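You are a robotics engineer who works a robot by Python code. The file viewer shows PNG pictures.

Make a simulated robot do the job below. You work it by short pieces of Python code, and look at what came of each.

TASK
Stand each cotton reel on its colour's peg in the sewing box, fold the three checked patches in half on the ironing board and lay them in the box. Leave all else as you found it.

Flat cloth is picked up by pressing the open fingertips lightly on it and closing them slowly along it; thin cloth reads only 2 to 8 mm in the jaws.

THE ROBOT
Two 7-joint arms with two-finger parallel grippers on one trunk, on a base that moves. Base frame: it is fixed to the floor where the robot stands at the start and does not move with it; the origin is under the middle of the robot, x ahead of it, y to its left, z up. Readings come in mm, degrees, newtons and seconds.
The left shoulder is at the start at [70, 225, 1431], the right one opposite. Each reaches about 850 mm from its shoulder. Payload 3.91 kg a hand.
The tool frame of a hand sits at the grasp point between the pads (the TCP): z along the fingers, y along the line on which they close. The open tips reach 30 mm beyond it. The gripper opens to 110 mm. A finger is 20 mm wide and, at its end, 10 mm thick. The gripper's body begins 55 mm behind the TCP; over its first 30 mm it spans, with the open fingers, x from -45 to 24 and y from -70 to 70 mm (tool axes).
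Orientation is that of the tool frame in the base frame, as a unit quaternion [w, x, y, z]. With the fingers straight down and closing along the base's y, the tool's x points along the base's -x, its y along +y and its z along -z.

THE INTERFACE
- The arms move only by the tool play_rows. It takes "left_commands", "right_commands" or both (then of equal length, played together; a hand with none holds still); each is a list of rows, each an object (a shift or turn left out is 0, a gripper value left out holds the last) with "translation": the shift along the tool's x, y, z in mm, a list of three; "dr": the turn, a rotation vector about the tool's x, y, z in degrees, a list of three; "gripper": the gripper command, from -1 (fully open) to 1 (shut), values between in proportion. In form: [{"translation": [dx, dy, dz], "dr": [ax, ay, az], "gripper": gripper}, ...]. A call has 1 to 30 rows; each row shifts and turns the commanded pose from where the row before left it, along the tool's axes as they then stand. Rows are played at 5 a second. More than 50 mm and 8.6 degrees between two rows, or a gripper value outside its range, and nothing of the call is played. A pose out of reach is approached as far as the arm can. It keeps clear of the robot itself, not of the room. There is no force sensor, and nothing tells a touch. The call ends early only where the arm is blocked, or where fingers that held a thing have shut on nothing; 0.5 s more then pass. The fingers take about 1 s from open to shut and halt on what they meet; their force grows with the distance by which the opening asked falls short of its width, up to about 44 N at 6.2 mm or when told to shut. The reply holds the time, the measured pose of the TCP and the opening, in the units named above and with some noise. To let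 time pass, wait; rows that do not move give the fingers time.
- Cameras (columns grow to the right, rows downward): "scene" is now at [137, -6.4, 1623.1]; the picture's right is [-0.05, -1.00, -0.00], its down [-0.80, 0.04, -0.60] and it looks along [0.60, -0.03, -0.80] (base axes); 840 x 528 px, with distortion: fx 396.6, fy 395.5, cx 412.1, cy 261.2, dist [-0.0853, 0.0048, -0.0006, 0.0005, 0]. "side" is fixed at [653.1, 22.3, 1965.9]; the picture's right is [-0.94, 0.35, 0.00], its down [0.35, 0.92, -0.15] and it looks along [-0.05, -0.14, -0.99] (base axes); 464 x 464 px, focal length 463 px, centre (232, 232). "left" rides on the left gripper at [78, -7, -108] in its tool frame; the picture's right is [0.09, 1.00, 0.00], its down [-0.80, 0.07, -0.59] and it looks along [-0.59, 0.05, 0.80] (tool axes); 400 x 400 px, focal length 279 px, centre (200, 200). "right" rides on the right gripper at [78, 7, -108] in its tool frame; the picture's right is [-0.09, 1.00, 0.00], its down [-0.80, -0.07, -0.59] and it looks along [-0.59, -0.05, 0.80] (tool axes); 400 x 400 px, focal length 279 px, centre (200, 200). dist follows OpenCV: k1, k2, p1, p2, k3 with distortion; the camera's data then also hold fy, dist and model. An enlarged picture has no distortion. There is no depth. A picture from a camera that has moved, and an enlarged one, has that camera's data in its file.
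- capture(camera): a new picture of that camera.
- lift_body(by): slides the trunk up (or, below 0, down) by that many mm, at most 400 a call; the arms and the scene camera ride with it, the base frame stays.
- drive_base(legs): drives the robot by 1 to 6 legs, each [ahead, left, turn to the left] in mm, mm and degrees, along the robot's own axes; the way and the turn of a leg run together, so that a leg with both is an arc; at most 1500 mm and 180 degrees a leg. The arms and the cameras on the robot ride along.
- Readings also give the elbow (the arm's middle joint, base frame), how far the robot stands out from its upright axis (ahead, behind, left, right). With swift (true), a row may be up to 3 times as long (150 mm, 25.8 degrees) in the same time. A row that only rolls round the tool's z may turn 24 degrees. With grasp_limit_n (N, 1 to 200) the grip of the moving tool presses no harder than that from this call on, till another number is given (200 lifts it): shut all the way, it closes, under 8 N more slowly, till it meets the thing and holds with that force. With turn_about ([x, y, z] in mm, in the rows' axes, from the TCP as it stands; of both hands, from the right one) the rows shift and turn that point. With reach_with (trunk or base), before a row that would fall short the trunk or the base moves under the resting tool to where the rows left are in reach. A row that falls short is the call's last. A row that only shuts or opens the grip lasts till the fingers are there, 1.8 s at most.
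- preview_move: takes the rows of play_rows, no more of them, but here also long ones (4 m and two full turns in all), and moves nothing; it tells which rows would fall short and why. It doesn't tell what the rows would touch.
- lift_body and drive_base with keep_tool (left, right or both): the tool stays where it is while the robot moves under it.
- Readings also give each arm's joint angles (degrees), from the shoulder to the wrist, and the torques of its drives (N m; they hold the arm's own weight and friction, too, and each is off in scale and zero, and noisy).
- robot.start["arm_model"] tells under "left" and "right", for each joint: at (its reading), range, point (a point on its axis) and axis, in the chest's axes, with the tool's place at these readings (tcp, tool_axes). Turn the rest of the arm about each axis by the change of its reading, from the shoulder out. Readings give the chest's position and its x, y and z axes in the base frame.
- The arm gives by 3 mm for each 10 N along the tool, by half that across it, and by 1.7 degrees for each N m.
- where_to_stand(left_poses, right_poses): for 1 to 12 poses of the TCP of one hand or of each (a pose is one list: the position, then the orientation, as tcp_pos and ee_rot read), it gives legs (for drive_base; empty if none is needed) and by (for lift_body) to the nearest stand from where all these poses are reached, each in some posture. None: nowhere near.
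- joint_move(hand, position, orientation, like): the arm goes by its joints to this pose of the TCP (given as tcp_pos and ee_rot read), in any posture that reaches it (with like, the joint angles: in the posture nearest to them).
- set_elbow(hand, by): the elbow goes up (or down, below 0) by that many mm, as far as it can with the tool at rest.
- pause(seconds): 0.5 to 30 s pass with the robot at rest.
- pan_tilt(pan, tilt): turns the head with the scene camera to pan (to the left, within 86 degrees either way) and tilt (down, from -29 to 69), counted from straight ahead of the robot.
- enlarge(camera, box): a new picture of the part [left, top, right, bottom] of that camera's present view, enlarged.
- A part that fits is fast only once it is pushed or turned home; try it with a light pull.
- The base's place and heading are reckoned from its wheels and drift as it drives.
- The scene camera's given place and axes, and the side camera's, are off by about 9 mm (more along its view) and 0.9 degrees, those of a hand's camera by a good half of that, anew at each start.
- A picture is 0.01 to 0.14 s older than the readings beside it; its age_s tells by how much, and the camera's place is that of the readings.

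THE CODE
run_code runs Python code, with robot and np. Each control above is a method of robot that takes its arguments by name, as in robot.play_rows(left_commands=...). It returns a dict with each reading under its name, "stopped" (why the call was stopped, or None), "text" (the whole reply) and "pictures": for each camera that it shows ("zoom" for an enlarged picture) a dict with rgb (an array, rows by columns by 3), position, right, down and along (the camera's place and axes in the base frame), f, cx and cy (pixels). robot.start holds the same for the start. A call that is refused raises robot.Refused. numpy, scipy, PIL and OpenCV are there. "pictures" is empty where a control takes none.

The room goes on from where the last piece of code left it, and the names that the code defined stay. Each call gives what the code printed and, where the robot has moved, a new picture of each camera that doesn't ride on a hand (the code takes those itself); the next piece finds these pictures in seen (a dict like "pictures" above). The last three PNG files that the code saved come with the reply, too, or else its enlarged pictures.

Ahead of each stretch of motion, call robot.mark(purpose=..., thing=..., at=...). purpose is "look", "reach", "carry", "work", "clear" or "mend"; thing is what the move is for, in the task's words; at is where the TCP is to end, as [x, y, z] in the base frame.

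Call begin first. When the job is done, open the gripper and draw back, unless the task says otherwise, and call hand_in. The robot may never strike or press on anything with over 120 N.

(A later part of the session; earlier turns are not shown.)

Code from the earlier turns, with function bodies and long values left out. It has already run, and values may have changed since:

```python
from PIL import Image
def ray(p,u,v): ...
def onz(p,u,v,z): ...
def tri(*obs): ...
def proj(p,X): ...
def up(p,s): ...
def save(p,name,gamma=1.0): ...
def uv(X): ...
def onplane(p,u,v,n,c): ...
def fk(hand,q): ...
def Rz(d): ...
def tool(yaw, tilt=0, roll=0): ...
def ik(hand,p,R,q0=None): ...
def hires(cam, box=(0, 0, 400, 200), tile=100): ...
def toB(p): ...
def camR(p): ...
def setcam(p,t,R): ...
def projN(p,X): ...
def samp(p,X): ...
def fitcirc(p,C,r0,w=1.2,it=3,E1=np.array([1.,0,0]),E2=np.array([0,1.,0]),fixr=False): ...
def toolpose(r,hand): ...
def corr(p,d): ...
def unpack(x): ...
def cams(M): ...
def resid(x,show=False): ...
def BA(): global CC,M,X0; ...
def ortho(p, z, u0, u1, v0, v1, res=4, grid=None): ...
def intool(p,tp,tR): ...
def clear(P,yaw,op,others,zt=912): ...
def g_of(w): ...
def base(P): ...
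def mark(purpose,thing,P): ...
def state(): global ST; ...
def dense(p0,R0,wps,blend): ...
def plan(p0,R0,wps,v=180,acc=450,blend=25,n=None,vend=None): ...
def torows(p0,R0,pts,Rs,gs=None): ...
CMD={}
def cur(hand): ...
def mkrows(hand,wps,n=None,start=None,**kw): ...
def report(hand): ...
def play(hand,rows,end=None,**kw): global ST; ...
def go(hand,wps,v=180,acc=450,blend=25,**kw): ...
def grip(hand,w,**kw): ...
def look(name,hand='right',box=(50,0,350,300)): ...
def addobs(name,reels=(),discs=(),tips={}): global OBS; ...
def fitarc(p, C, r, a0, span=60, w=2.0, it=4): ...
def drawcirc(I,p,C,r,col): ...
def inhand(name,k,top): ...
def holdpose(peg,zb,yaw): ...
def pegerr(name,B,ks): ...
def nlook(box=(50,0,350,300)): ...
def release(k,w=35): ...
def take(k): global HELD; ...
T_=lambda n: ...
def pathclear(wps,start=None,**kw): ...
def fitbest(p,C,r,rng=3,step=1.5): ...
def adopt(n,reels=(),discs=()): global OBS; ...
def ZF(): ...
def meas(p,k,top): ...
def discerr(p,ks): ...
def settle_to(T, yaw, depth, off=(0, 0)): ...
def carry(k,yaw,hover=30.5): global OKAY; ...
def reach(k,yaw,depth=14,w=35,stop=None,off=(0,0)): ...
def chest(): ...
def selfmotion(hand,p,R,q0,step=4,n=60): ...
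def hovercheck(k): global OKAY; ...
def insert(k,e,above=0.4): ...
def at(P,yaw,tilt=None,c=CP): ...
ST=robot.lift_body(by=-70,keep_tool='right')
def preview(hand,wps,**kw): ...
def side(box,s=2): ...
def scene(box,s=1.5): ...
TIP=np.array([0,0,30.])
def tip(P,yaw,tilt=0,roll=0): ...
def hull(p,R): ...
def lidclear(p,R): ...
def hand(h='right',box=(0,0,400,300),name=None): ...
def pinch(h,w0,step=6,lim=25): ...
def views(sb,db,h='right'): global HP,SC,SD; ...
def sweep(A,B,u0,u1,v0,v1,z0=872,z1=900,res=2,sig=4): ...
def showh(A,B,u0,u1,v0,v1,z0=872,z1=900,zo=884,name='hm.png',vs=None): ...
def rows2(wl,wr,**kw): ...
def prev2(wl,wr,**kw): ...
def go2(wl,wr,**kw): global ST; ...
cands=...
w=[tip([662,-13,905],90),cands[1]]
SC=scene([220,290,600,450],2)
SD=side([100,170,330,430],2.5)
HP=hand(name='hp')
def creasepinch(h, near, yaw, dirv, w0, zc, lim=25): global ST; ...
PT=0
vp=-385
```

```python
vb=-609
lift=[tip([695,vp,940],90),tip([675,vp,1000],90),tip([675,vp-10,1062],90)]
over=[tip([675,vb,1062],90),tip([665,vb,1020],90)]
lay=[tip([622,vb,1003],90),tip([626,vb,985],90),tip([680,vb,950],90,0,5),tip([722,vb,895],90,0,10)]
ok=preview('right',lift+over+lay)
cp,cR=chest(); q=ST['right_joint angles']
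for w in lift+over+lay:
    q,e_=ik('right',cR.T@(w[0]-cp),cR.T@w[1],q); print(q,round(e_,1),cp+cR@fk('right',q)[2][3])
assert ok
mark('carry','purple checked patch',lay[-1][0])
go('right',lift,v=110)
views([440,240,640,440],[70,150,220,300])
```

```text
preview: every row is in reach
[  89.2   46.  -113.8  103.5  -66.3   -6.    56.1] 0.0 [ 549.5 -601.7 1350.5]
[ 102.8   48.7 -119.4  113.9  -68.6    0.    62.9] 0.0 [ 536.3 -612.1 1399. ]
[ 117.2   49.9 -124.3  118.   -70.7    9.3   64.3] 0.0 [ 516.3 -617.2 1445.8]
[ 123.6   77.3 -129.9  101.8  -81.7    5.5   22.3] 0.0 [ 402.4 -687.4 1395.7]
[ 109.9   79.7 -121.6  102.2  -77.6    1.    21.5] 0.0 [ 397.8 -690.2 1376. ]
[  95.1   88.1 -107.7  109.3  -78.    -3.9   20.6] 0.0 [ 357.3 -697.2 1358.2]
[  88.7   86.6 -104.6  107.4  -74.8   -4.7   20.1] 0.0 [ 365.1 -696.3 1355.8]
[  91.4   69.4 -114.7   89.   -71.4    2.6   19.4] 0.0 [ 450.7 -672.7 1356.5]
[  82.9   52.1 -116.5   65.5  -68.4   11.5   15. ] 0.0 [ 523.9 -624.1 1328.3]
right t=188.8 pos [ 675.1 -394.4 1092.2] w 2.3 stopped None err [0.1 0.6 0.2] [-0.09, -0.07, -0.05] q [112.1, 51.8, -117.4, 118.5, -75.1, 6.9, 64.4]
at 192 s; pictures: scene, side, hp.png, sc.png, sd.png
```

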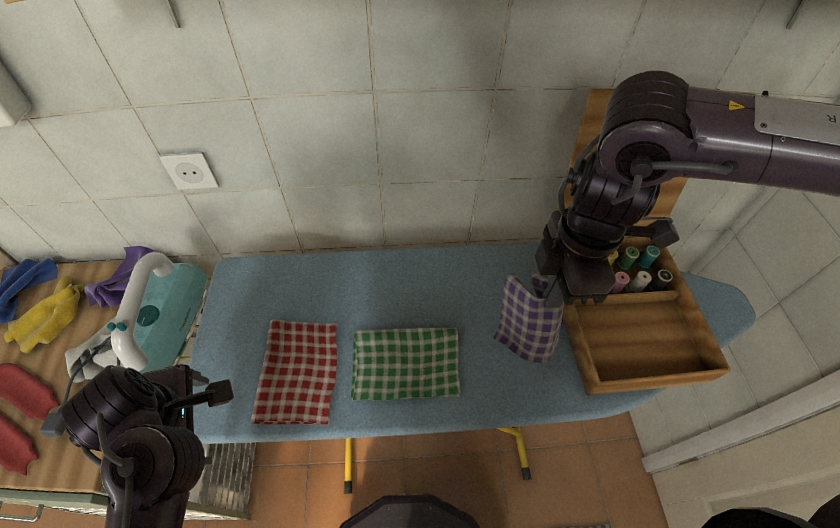

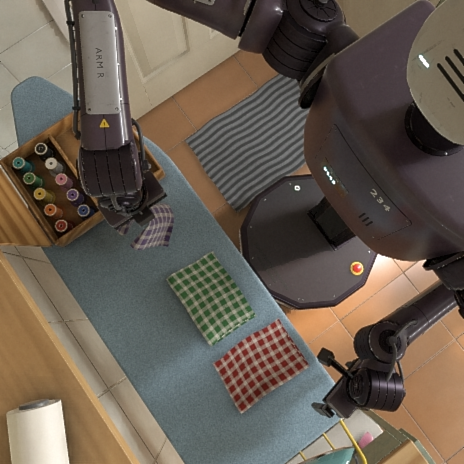

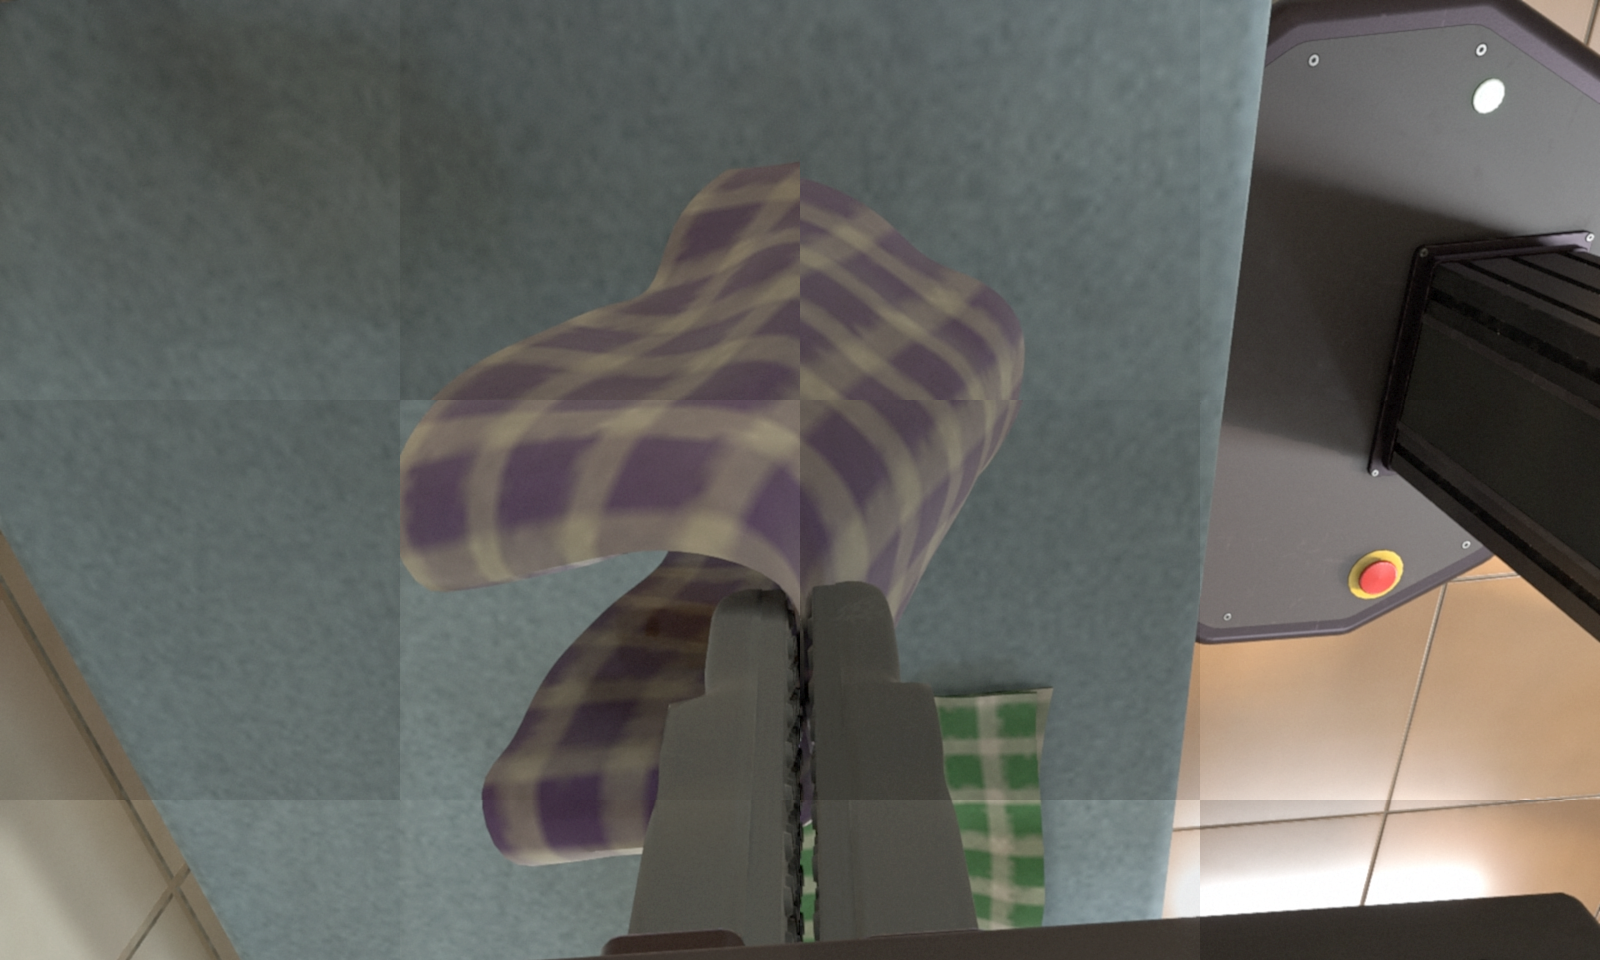

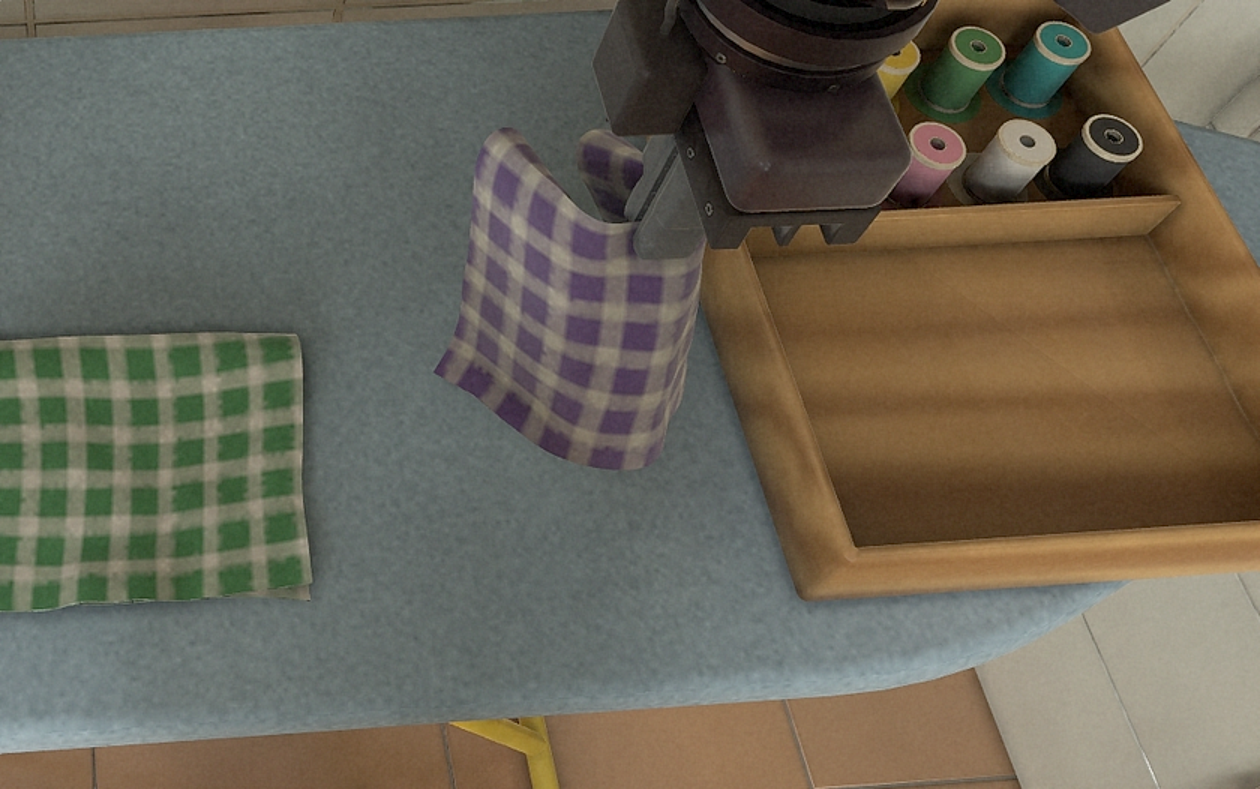

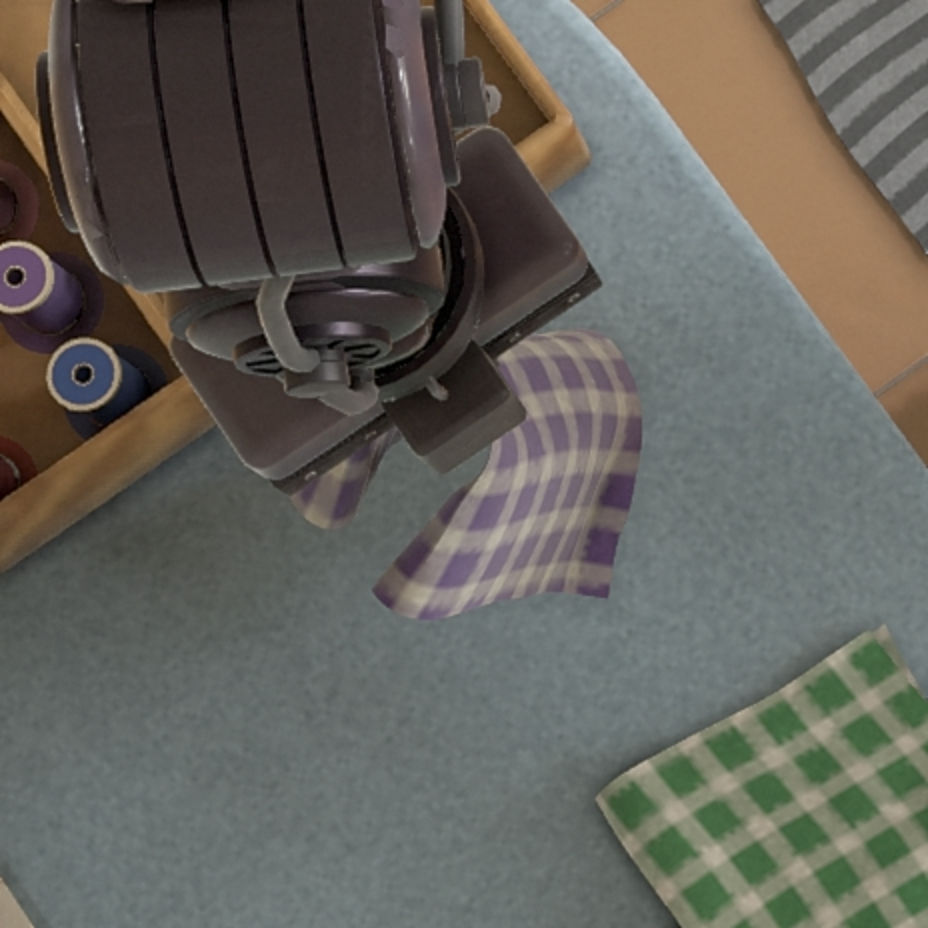

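```python
views([440,240,640,440],[70,150,220,300])
tp,tR=toolpose(ST,'right'); t0=tp+tR@TIP
for k,obs in [('lower L',[(SC,434,372),(SD,608,598)]),('crease L',[(SC,500,128),(SD,374,592)]),('crease R',[(SC,597,130),(SD,300,505)])]:
    X,e_=tri(*obs); print(k,X-t0,np.array(e_))
```

```text
lower L [   4.9   62.3 -123.7] [0.1 0.1]
crease L [ 62.4  39.2 -18.5] [3.5 3.5]
crease R [ 67.8  -3.8 -30.8] [1.9 1.9]
at 192 s; pictures: hp.png, sc.png, sd.png
```

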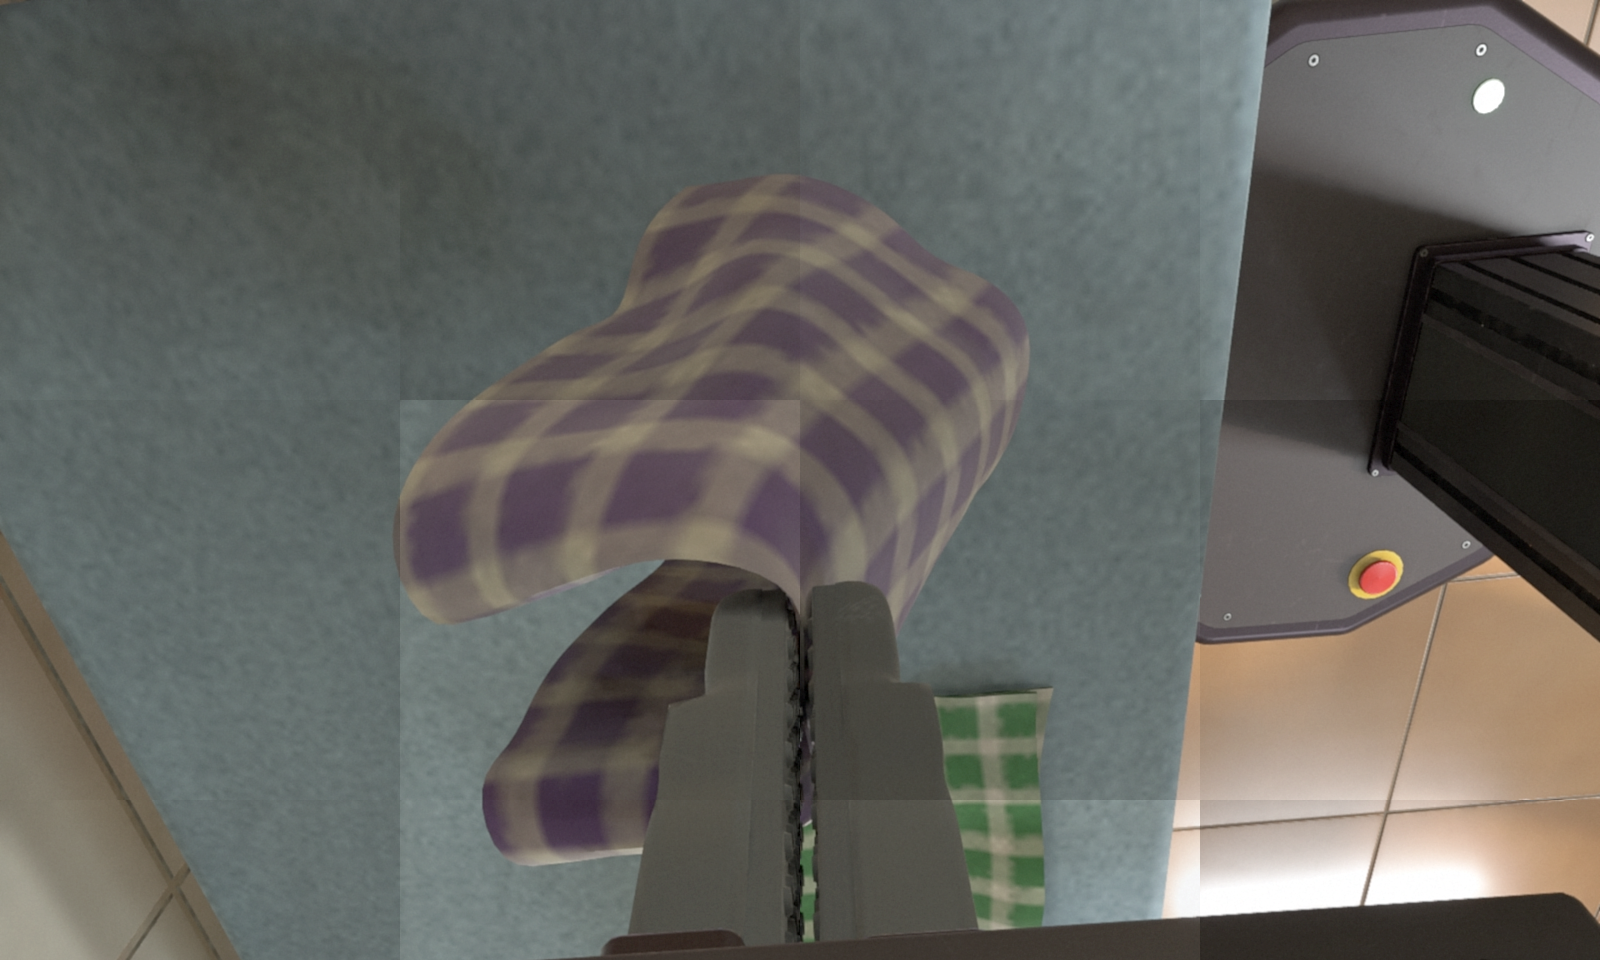

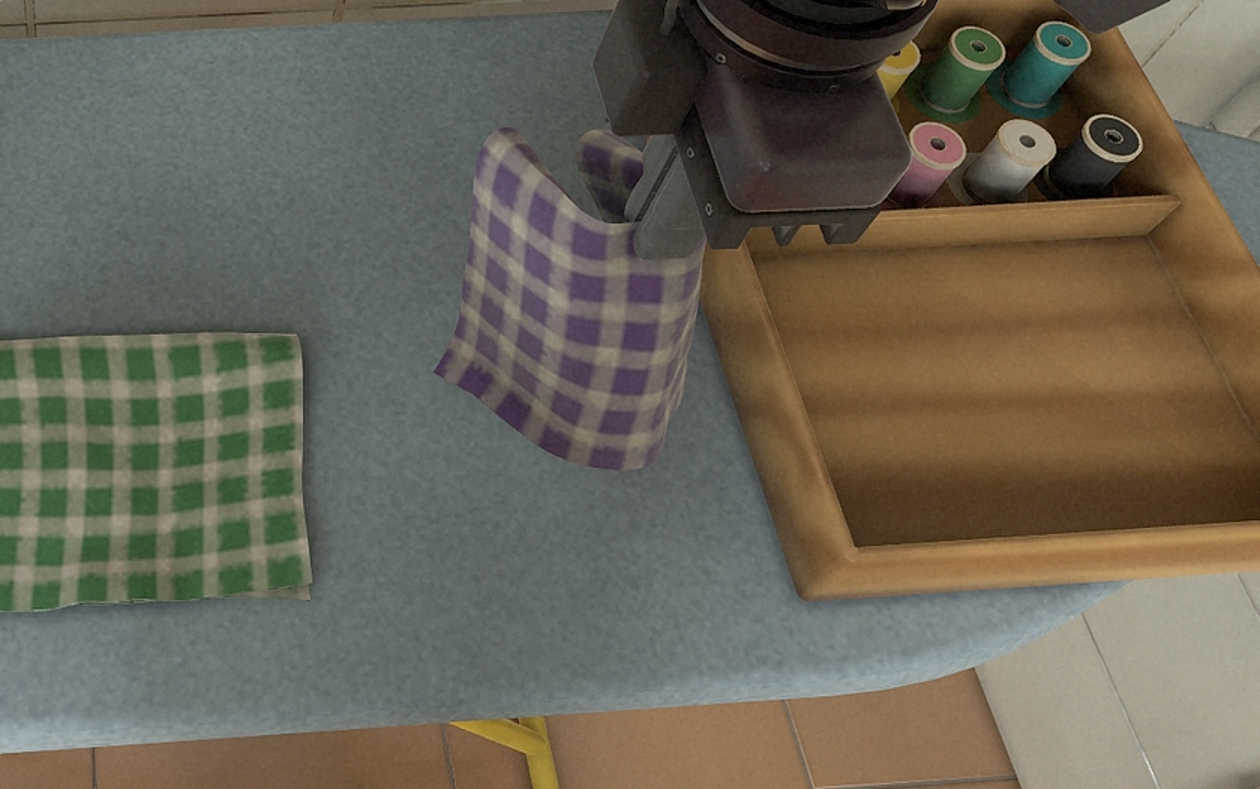

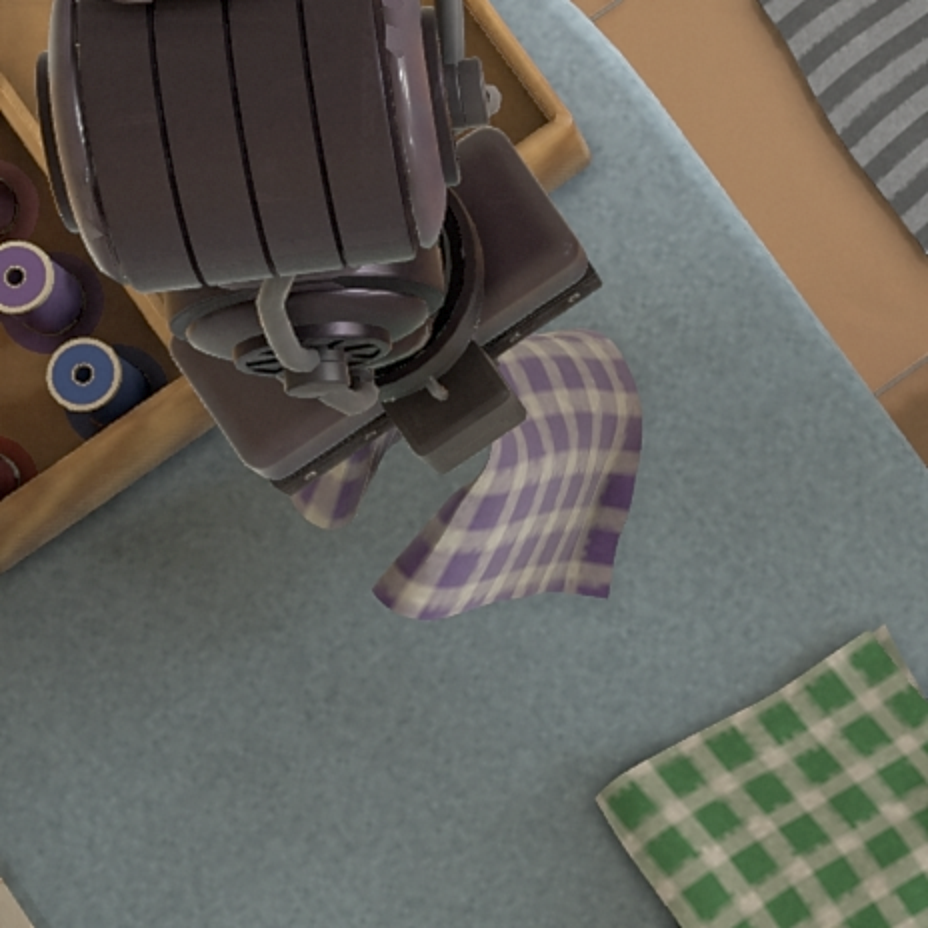

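```python
w=[tip([668,-440,1074],90),tip([660,vb,1074],90),tip([652,vb,1016],90),tip([622,vb,1010],90),tip([640,vb,988],90),tip([682,vb,948],90,0,3)]
assert preview('right',w,v=110,blend=[20,25,10,6,10])
go('right',w,v=110,blend=[20,25,10,6,10])
views([560,250,760,420],[20,80,175,235])
```

```text
preview: every row is in reach
right t=196.6 pos [ 684.7 -609.1  978.1] w 2.3 stopped None err [ 1.1 -0.1  0.1] [-0.35, -0.09, 0.21] q [100.5, 69.8, -126.3, 92.8, -66.1, 3.1, 21.9]
at 197 s; pictures: scene, side, hp.png, sc.png, sd.png
```

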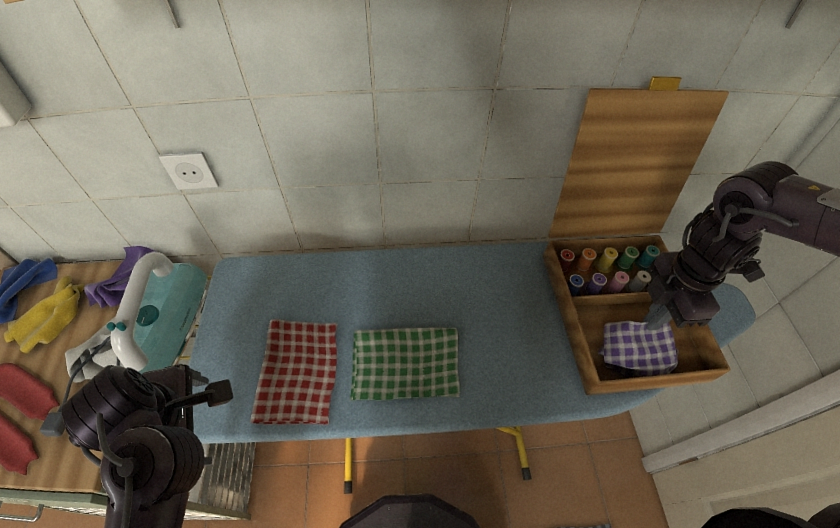

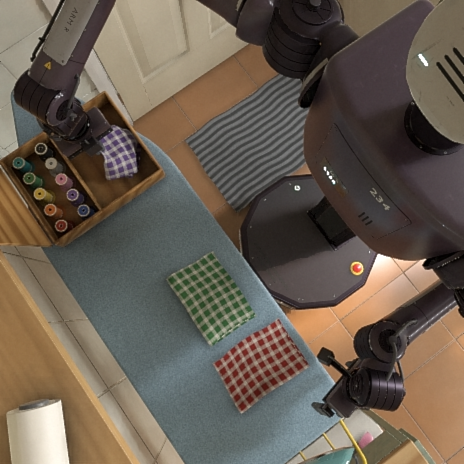

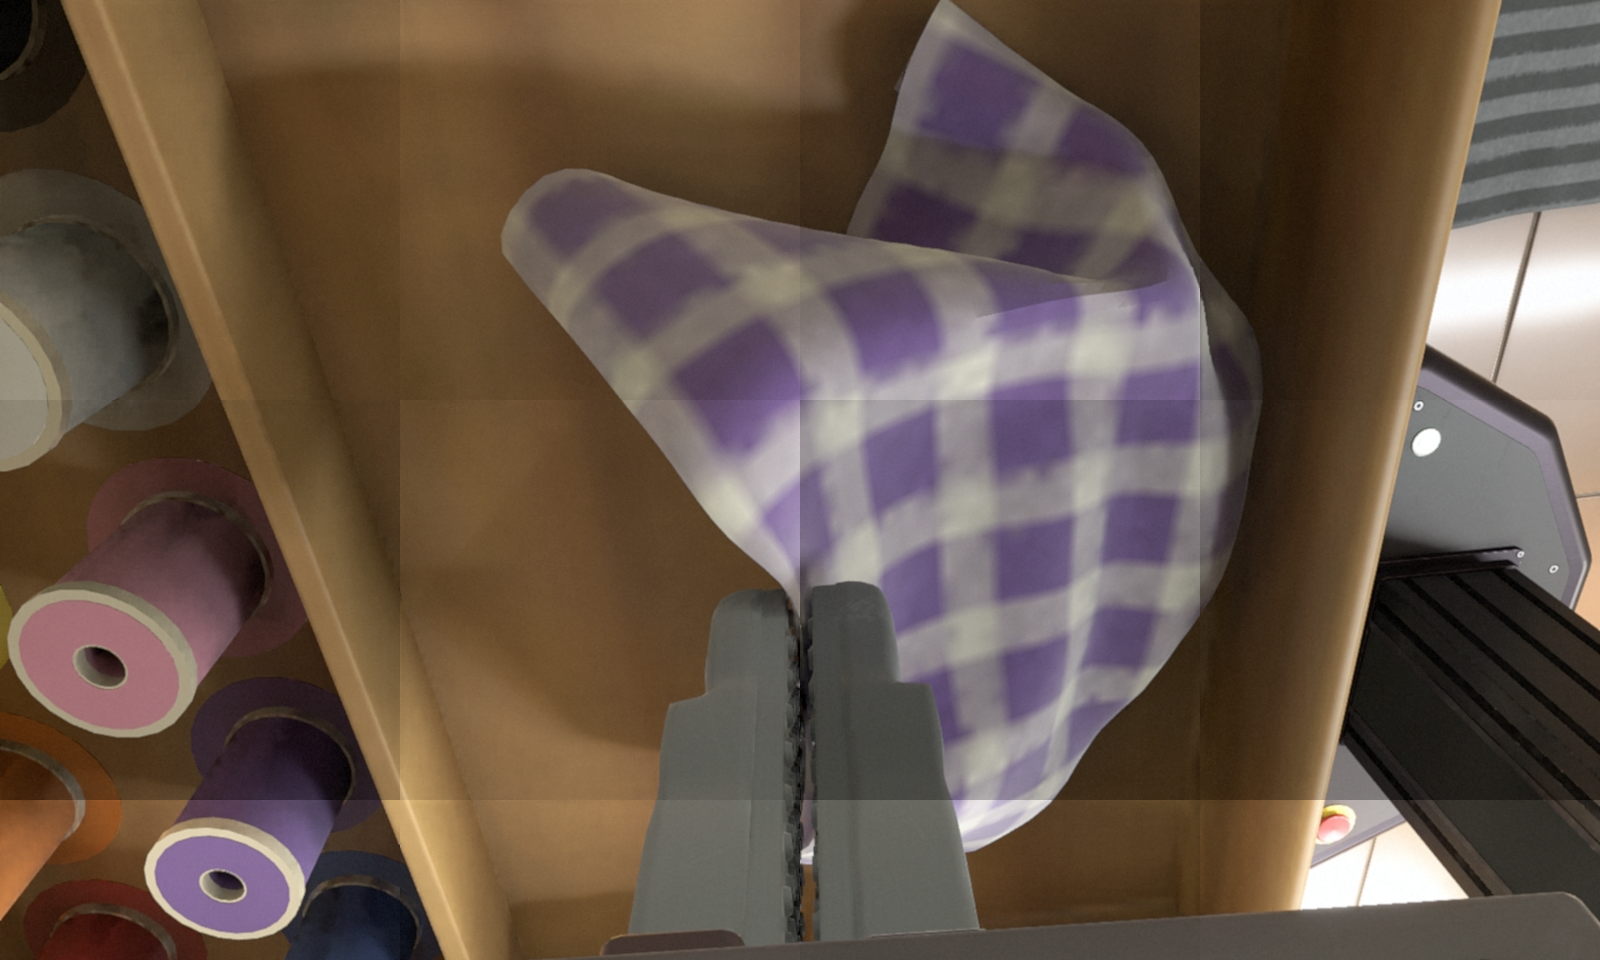

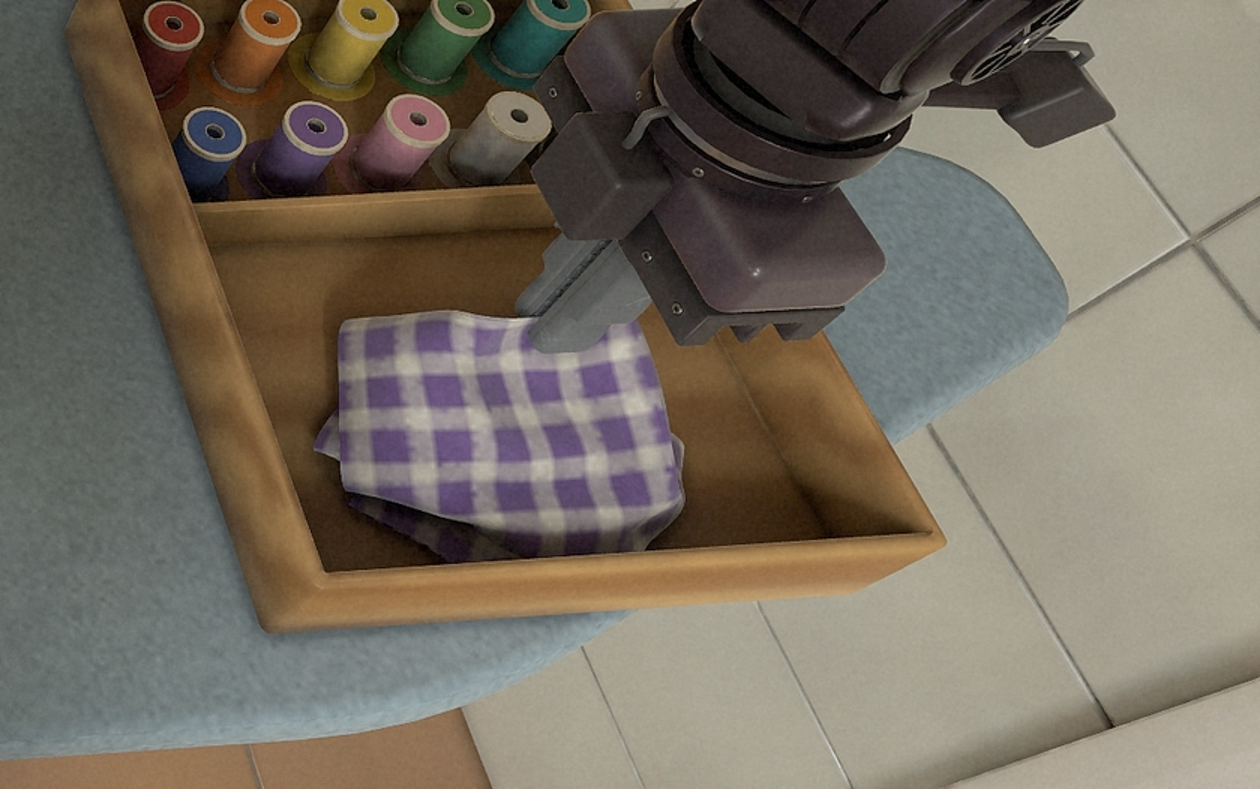

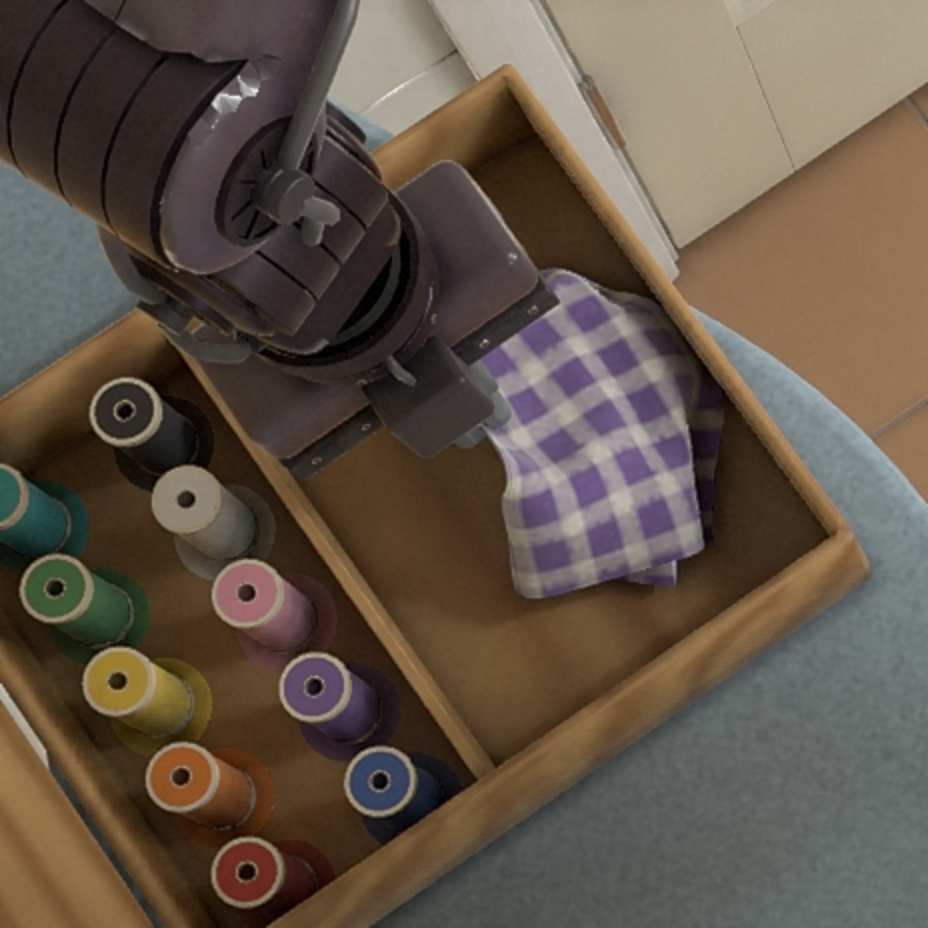

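```python
print(cur('right'))
views([560,250,760,420],[20,80,175,235])
import inspect
```

```text
(array([ 683.6, -609. ,  978. ]), array([[-0. , -1. , -0.1],
       [-1. ,  0. ,  0. ],
       [ 0. ,  0.1, -1. ]]))
at 197 s; pictures: hp.png, sc.png, sd.png
```

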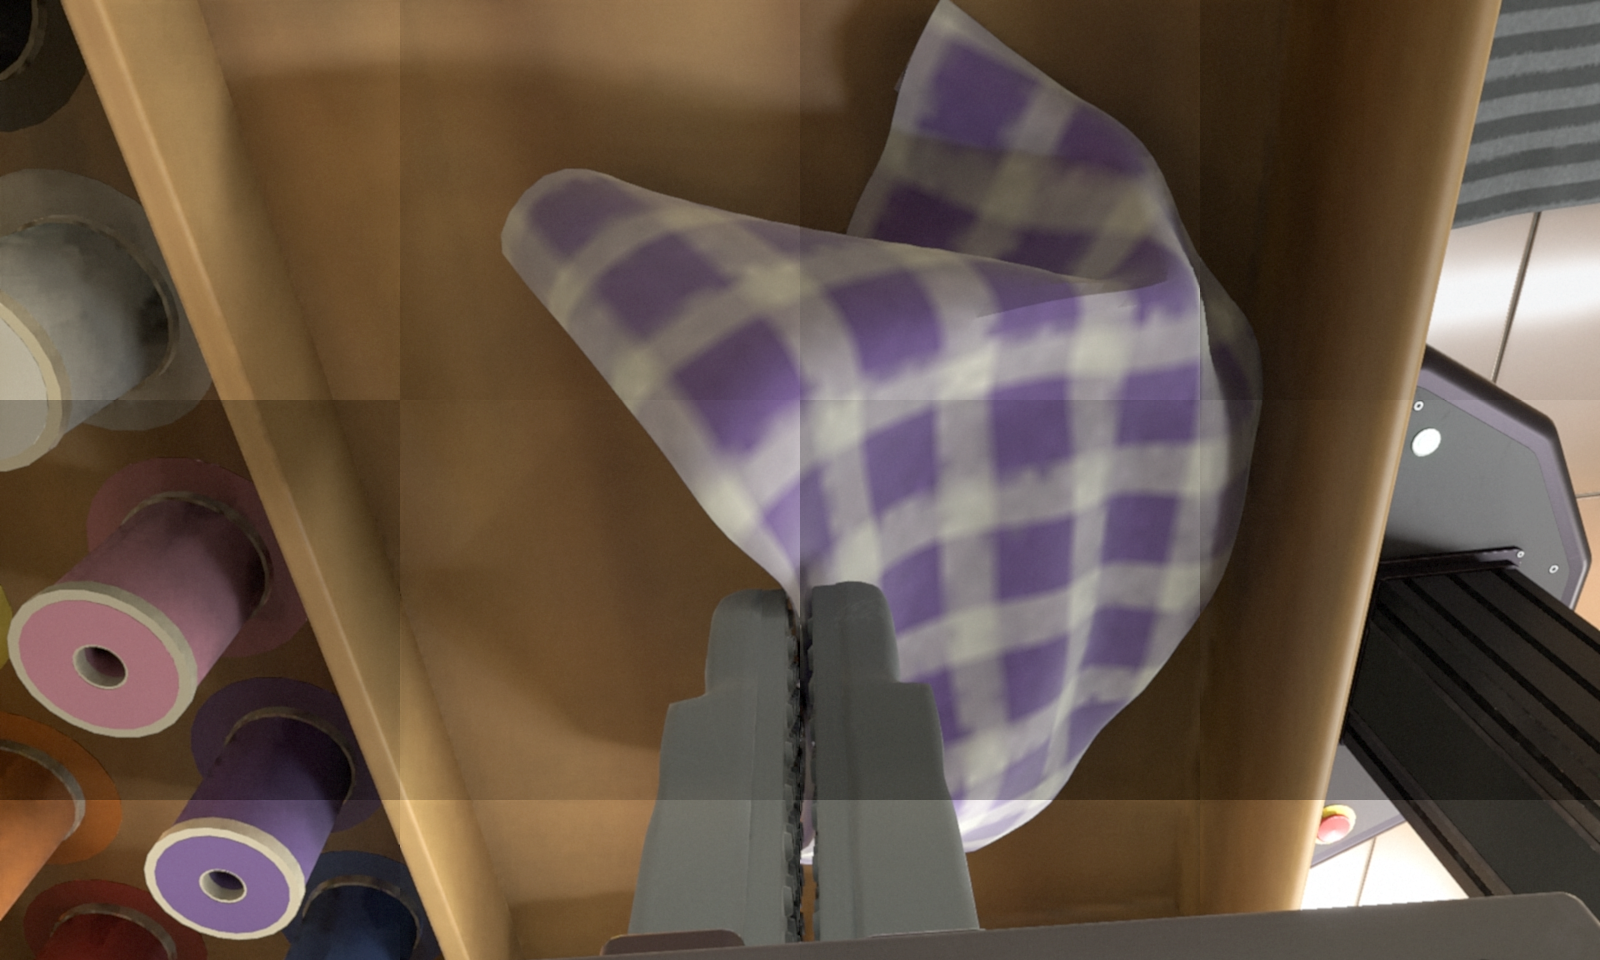

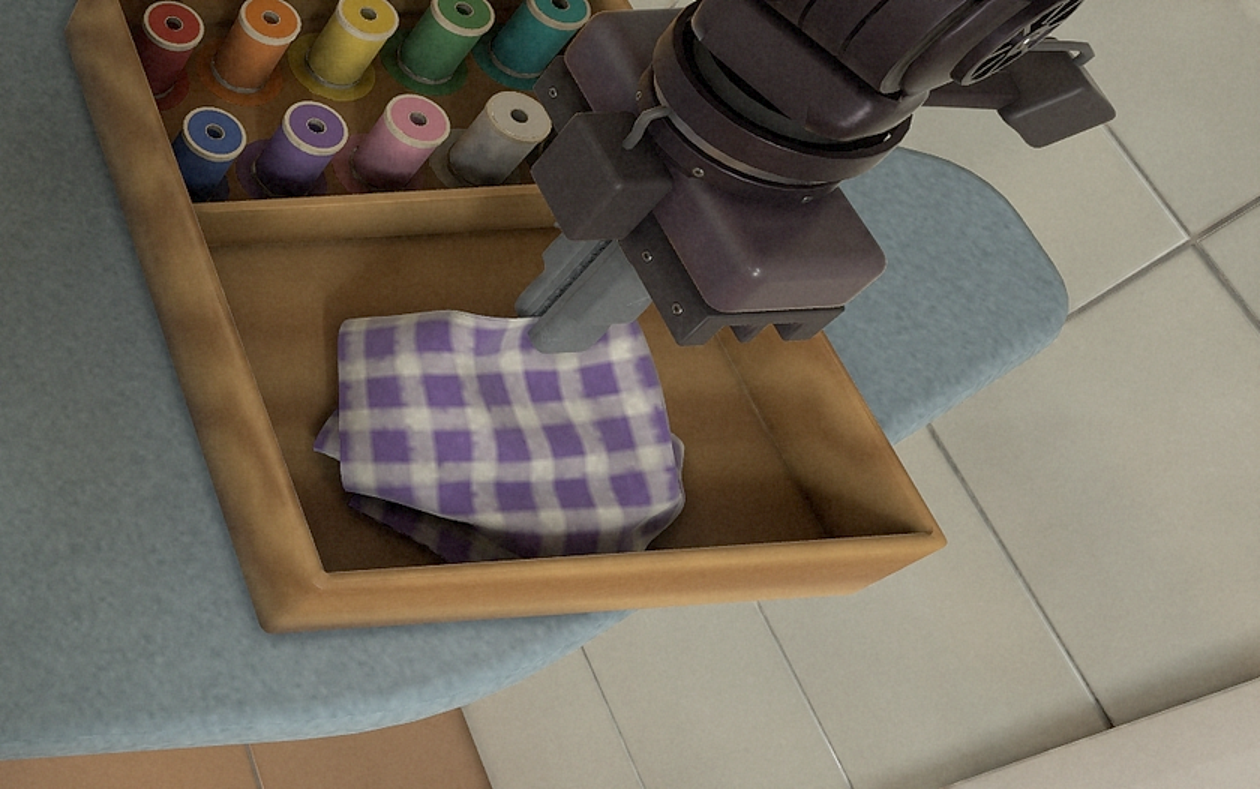

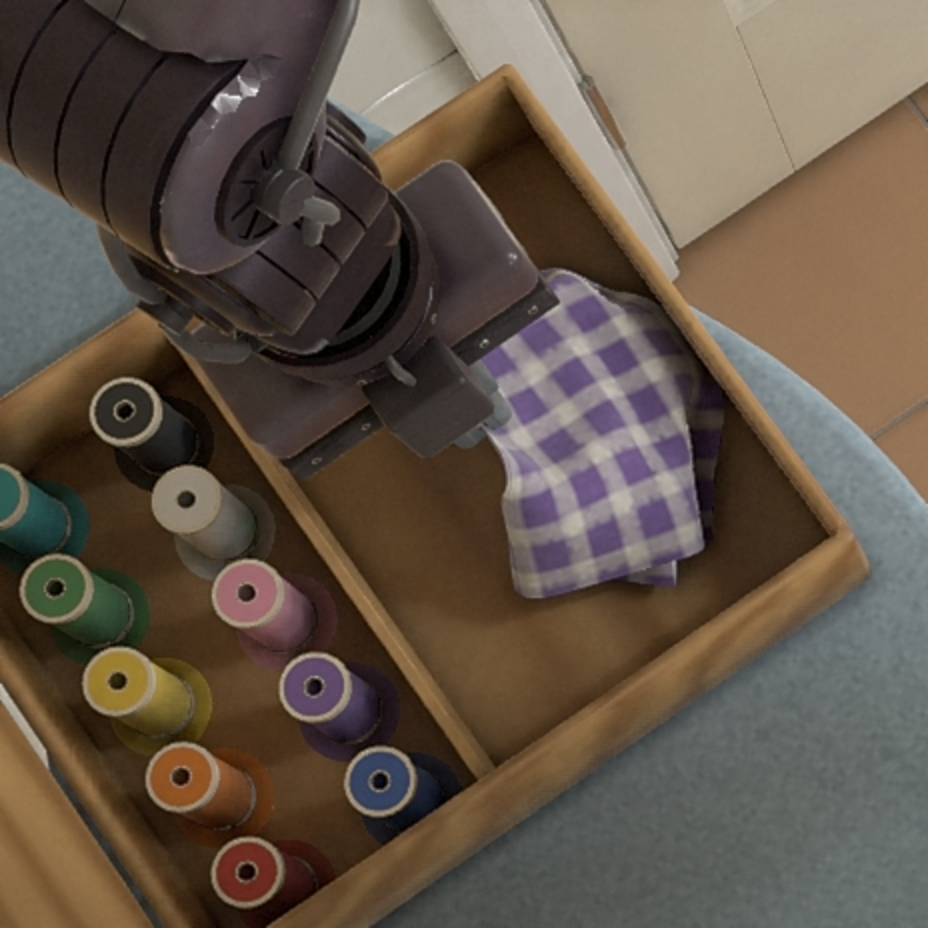

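```python
wps=[tip([655,vb,1005],90,0,5),tip([640,vb,1072],90,0,8),tip([565,vb,1072],90,0,10),tip([562,vb,1030],90,0,10)]
ok=preview('right',wps)
w2=wps+[tip([615,vb,990],90,0,10),tip([660,vb,940],90,0,10),tip([700,vb,905],90,0,10),tip([735,vb,896],90,0,10)]
ok2=preview('right',w2)
if ok and ok2:
    mark('mend','purple checked patch',wps[-1][0])
    go('right',wps,v=150,acc=350,blend=25)
    views([560,290,780,480],[10,70,175,235])
```

```text
preview: right hand would fall short: row 5, 6, 7 (row 5: joint 3, 5 at its end (1 is at the shoulder); short by 8.0 mm and 0.0 degrees; another posture of the arm reaches the last pose; with reach_with the robot looks for a place from which the rows are in reach)
  preview: right hand would fall short: row 5, 6, 7 (row 5: joint 3, 5 at its end (1 is at the shoulder); short by 14.0 mm and 1.0 degrees; another posture of the arm reaches the last pose; with reach_with the robot looks for a place from which the rows are in reach)
at 197 s; pictures: scene, side
```

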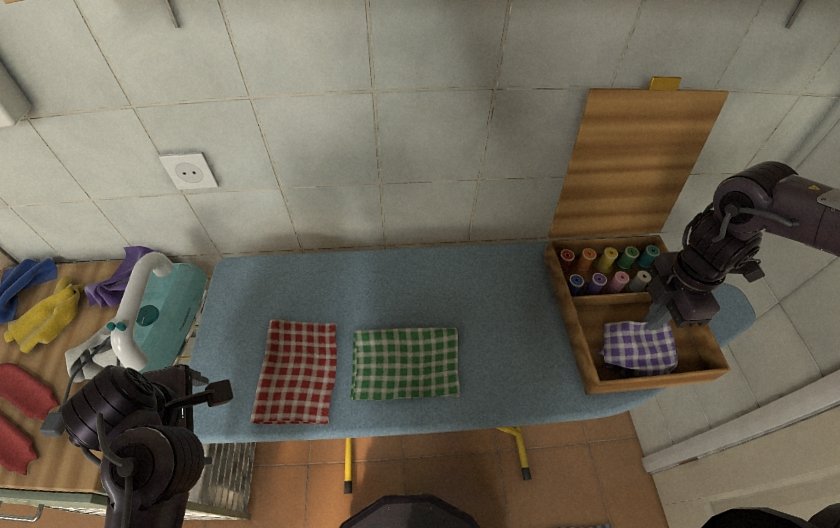

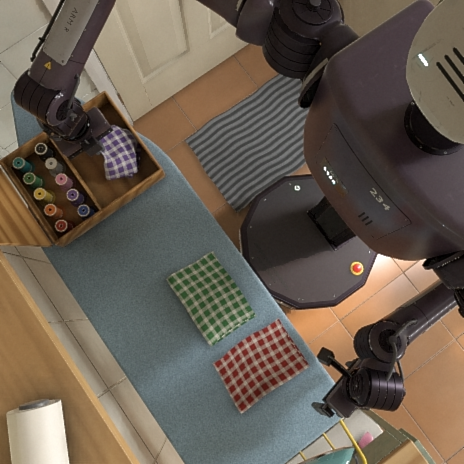

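```python
print(ST['text'][:1500])
for tilt in (0,-10,10,-20,20):
  for roll in (-10,0,10,20):
    wps=[tip([655,vb,1005],90,tilt/2,roll/2),tip([640,vb,1068],90,tilt,roll),tip([572,vb,1068],90,tilt,roll),tip([568,vb,1030],90,tilt,roll)]
    rows=mkrows('right',wps)
    t=robot.preview_move(right_commands=rows)['text']
    print(tilt,roll,t[:130])
```

```text
time_s: 196.6
left_tcp_pos: [504.3, 258.9, 973.8]
left_ee_rot: [-0.087, 0.838, -0.536, 0.055]
left_width: 104.1
left_joint angles: [-33.9, 3.9, 0.8, 136.8, 48.5, -91.8, 53.6]
left_joint torques: [-0.03, 0.6, 1.2, 7.84, -0.01, 0.26, 0.0]
left_elbow: [156.0, 116.0, 1101.0]
right_tcp_pos: [819.0, -411.1, 978.1]
right_ee_rot: [0.022, 0.794, -0.607, -0.013]
right_width: 2.3
right_joint angles: [100.5, 69.8, -126.3, 92.8, -66.1, 3.1, 21.9]
right_joint torques: [11.85, -1.83, 6.26, -0.31, -0.17, -0.07, -0.07]
right_elbow: [607.0, -537.0, 1371.0]
right joints allow a turn about the tool's z of: [150.0, -190.0]
trunk travel left (down, up): [-856.0, 84.0]
robot x, y, heading: [297.3, -100.5, 15.1]
stands out: [490.0, 260.0, 340.0, 570.0]
chest position: [300.3, -101.8, 1360.8]
chest axes: [[0.9665, 0.2565, -0.0026], [-0.2565, 0.9665, 0.0012], [0.0028, -0.0005, 1.0]]
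head pan, tilt: [-3.0, 53.1]
0 -10 every row is in reach
0 0 right hand would fall short: row 5, 6 (row 5: joint 3, 5 at its end (1 is at the shoulder); short by 25.0 mm and 0.0 degrees; anot
0 10 right hand would fall short: row 5, 6 (row 5: joint 3, 5 at its end (1 is at the shoulder); short by 19.0 mm and 1.0 degrees; anot
0 20 right hand would fall short: row 5, 6 (row 5: joint 3, 5 at its end (1 is at the shoulder); short by 23.0 mm and 2.0 degrees; anot
-10 -10 every row is in reach
-10 0 right hand would fall short: row 5, 6 (row 5: joint 3, 5 at its end (1 is at the shoulder); short by 23.0 mm and 1.0 degrees; anot
-10 10 right hand would fall short: row 5, 6 (row 5: joint 3, 5 at its end (1 is at the shoulder); short by 20.0 mm and 1.0 degrees; anot
-10 20 right hand would fall short: row 5, 6 (row 5: joint 3, 5 at its end (1 is at the shoulder); short by 26.0 mm and 2.0 degrees; anot
10 -10 every row is in reach
10 0 right hand would fall short: row 5, 6 (row 5: joint 5 at its end (1 is at the shoulder); short by 29.0 mm and 1.0 degrees; another
10 10 right hand would fall short: row 5, 6 (row 5: joint 3, 5 at its end (1 is at the shoulder); short by 18.0 mm and 1.0 degrees; anot
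10 20 right hand would fall short: row 5, 6 (row 5: joint 3, 5 at its end (1 is at the shoulder); short by 22.0 mm and 2.0 degrees; anot
-20 -10 right hand would fall short: row 5, 6 (row 5: joint 3, 5 at its end (1 is at the shoulder); short by 26.0 mm and 2.0 degrees; anot
-20 0 right hand would fall short: row 5, 6 (row 5: joint 3, 5 at its end (1 is at the shoulder); short by 23.0 mm and 2.0 degrees; anot
-20 10 right hand would fall short: row 5, 6 (row 5: joint 3, 5 at its end (1 is at the shoulder); short by 24.0 mm and 2.0 degrees; anot
-20 20 right hand would fall short: row 5, 6 (row 5: joint 3, 5 at its end (1 is at the shoulder); short by 30.0 mm and 4.0 degrees; anot
20 -10 every row is in reach
20 0 every row is in reach
20 10 right hand would fall short: row 5, 6 (row 5: joint 3, 5 at its end (1 is at the shoulder); short by 16.0 mm and 1.0 degrees; anot
20 20 right hand would fall short: row 5, 6 (row 5: joint 3, 5 at its end (1 is at the shoulder); short by 19.0 mm and 2.0 degrees; anot
at 197 s; pictures: scene, side
```

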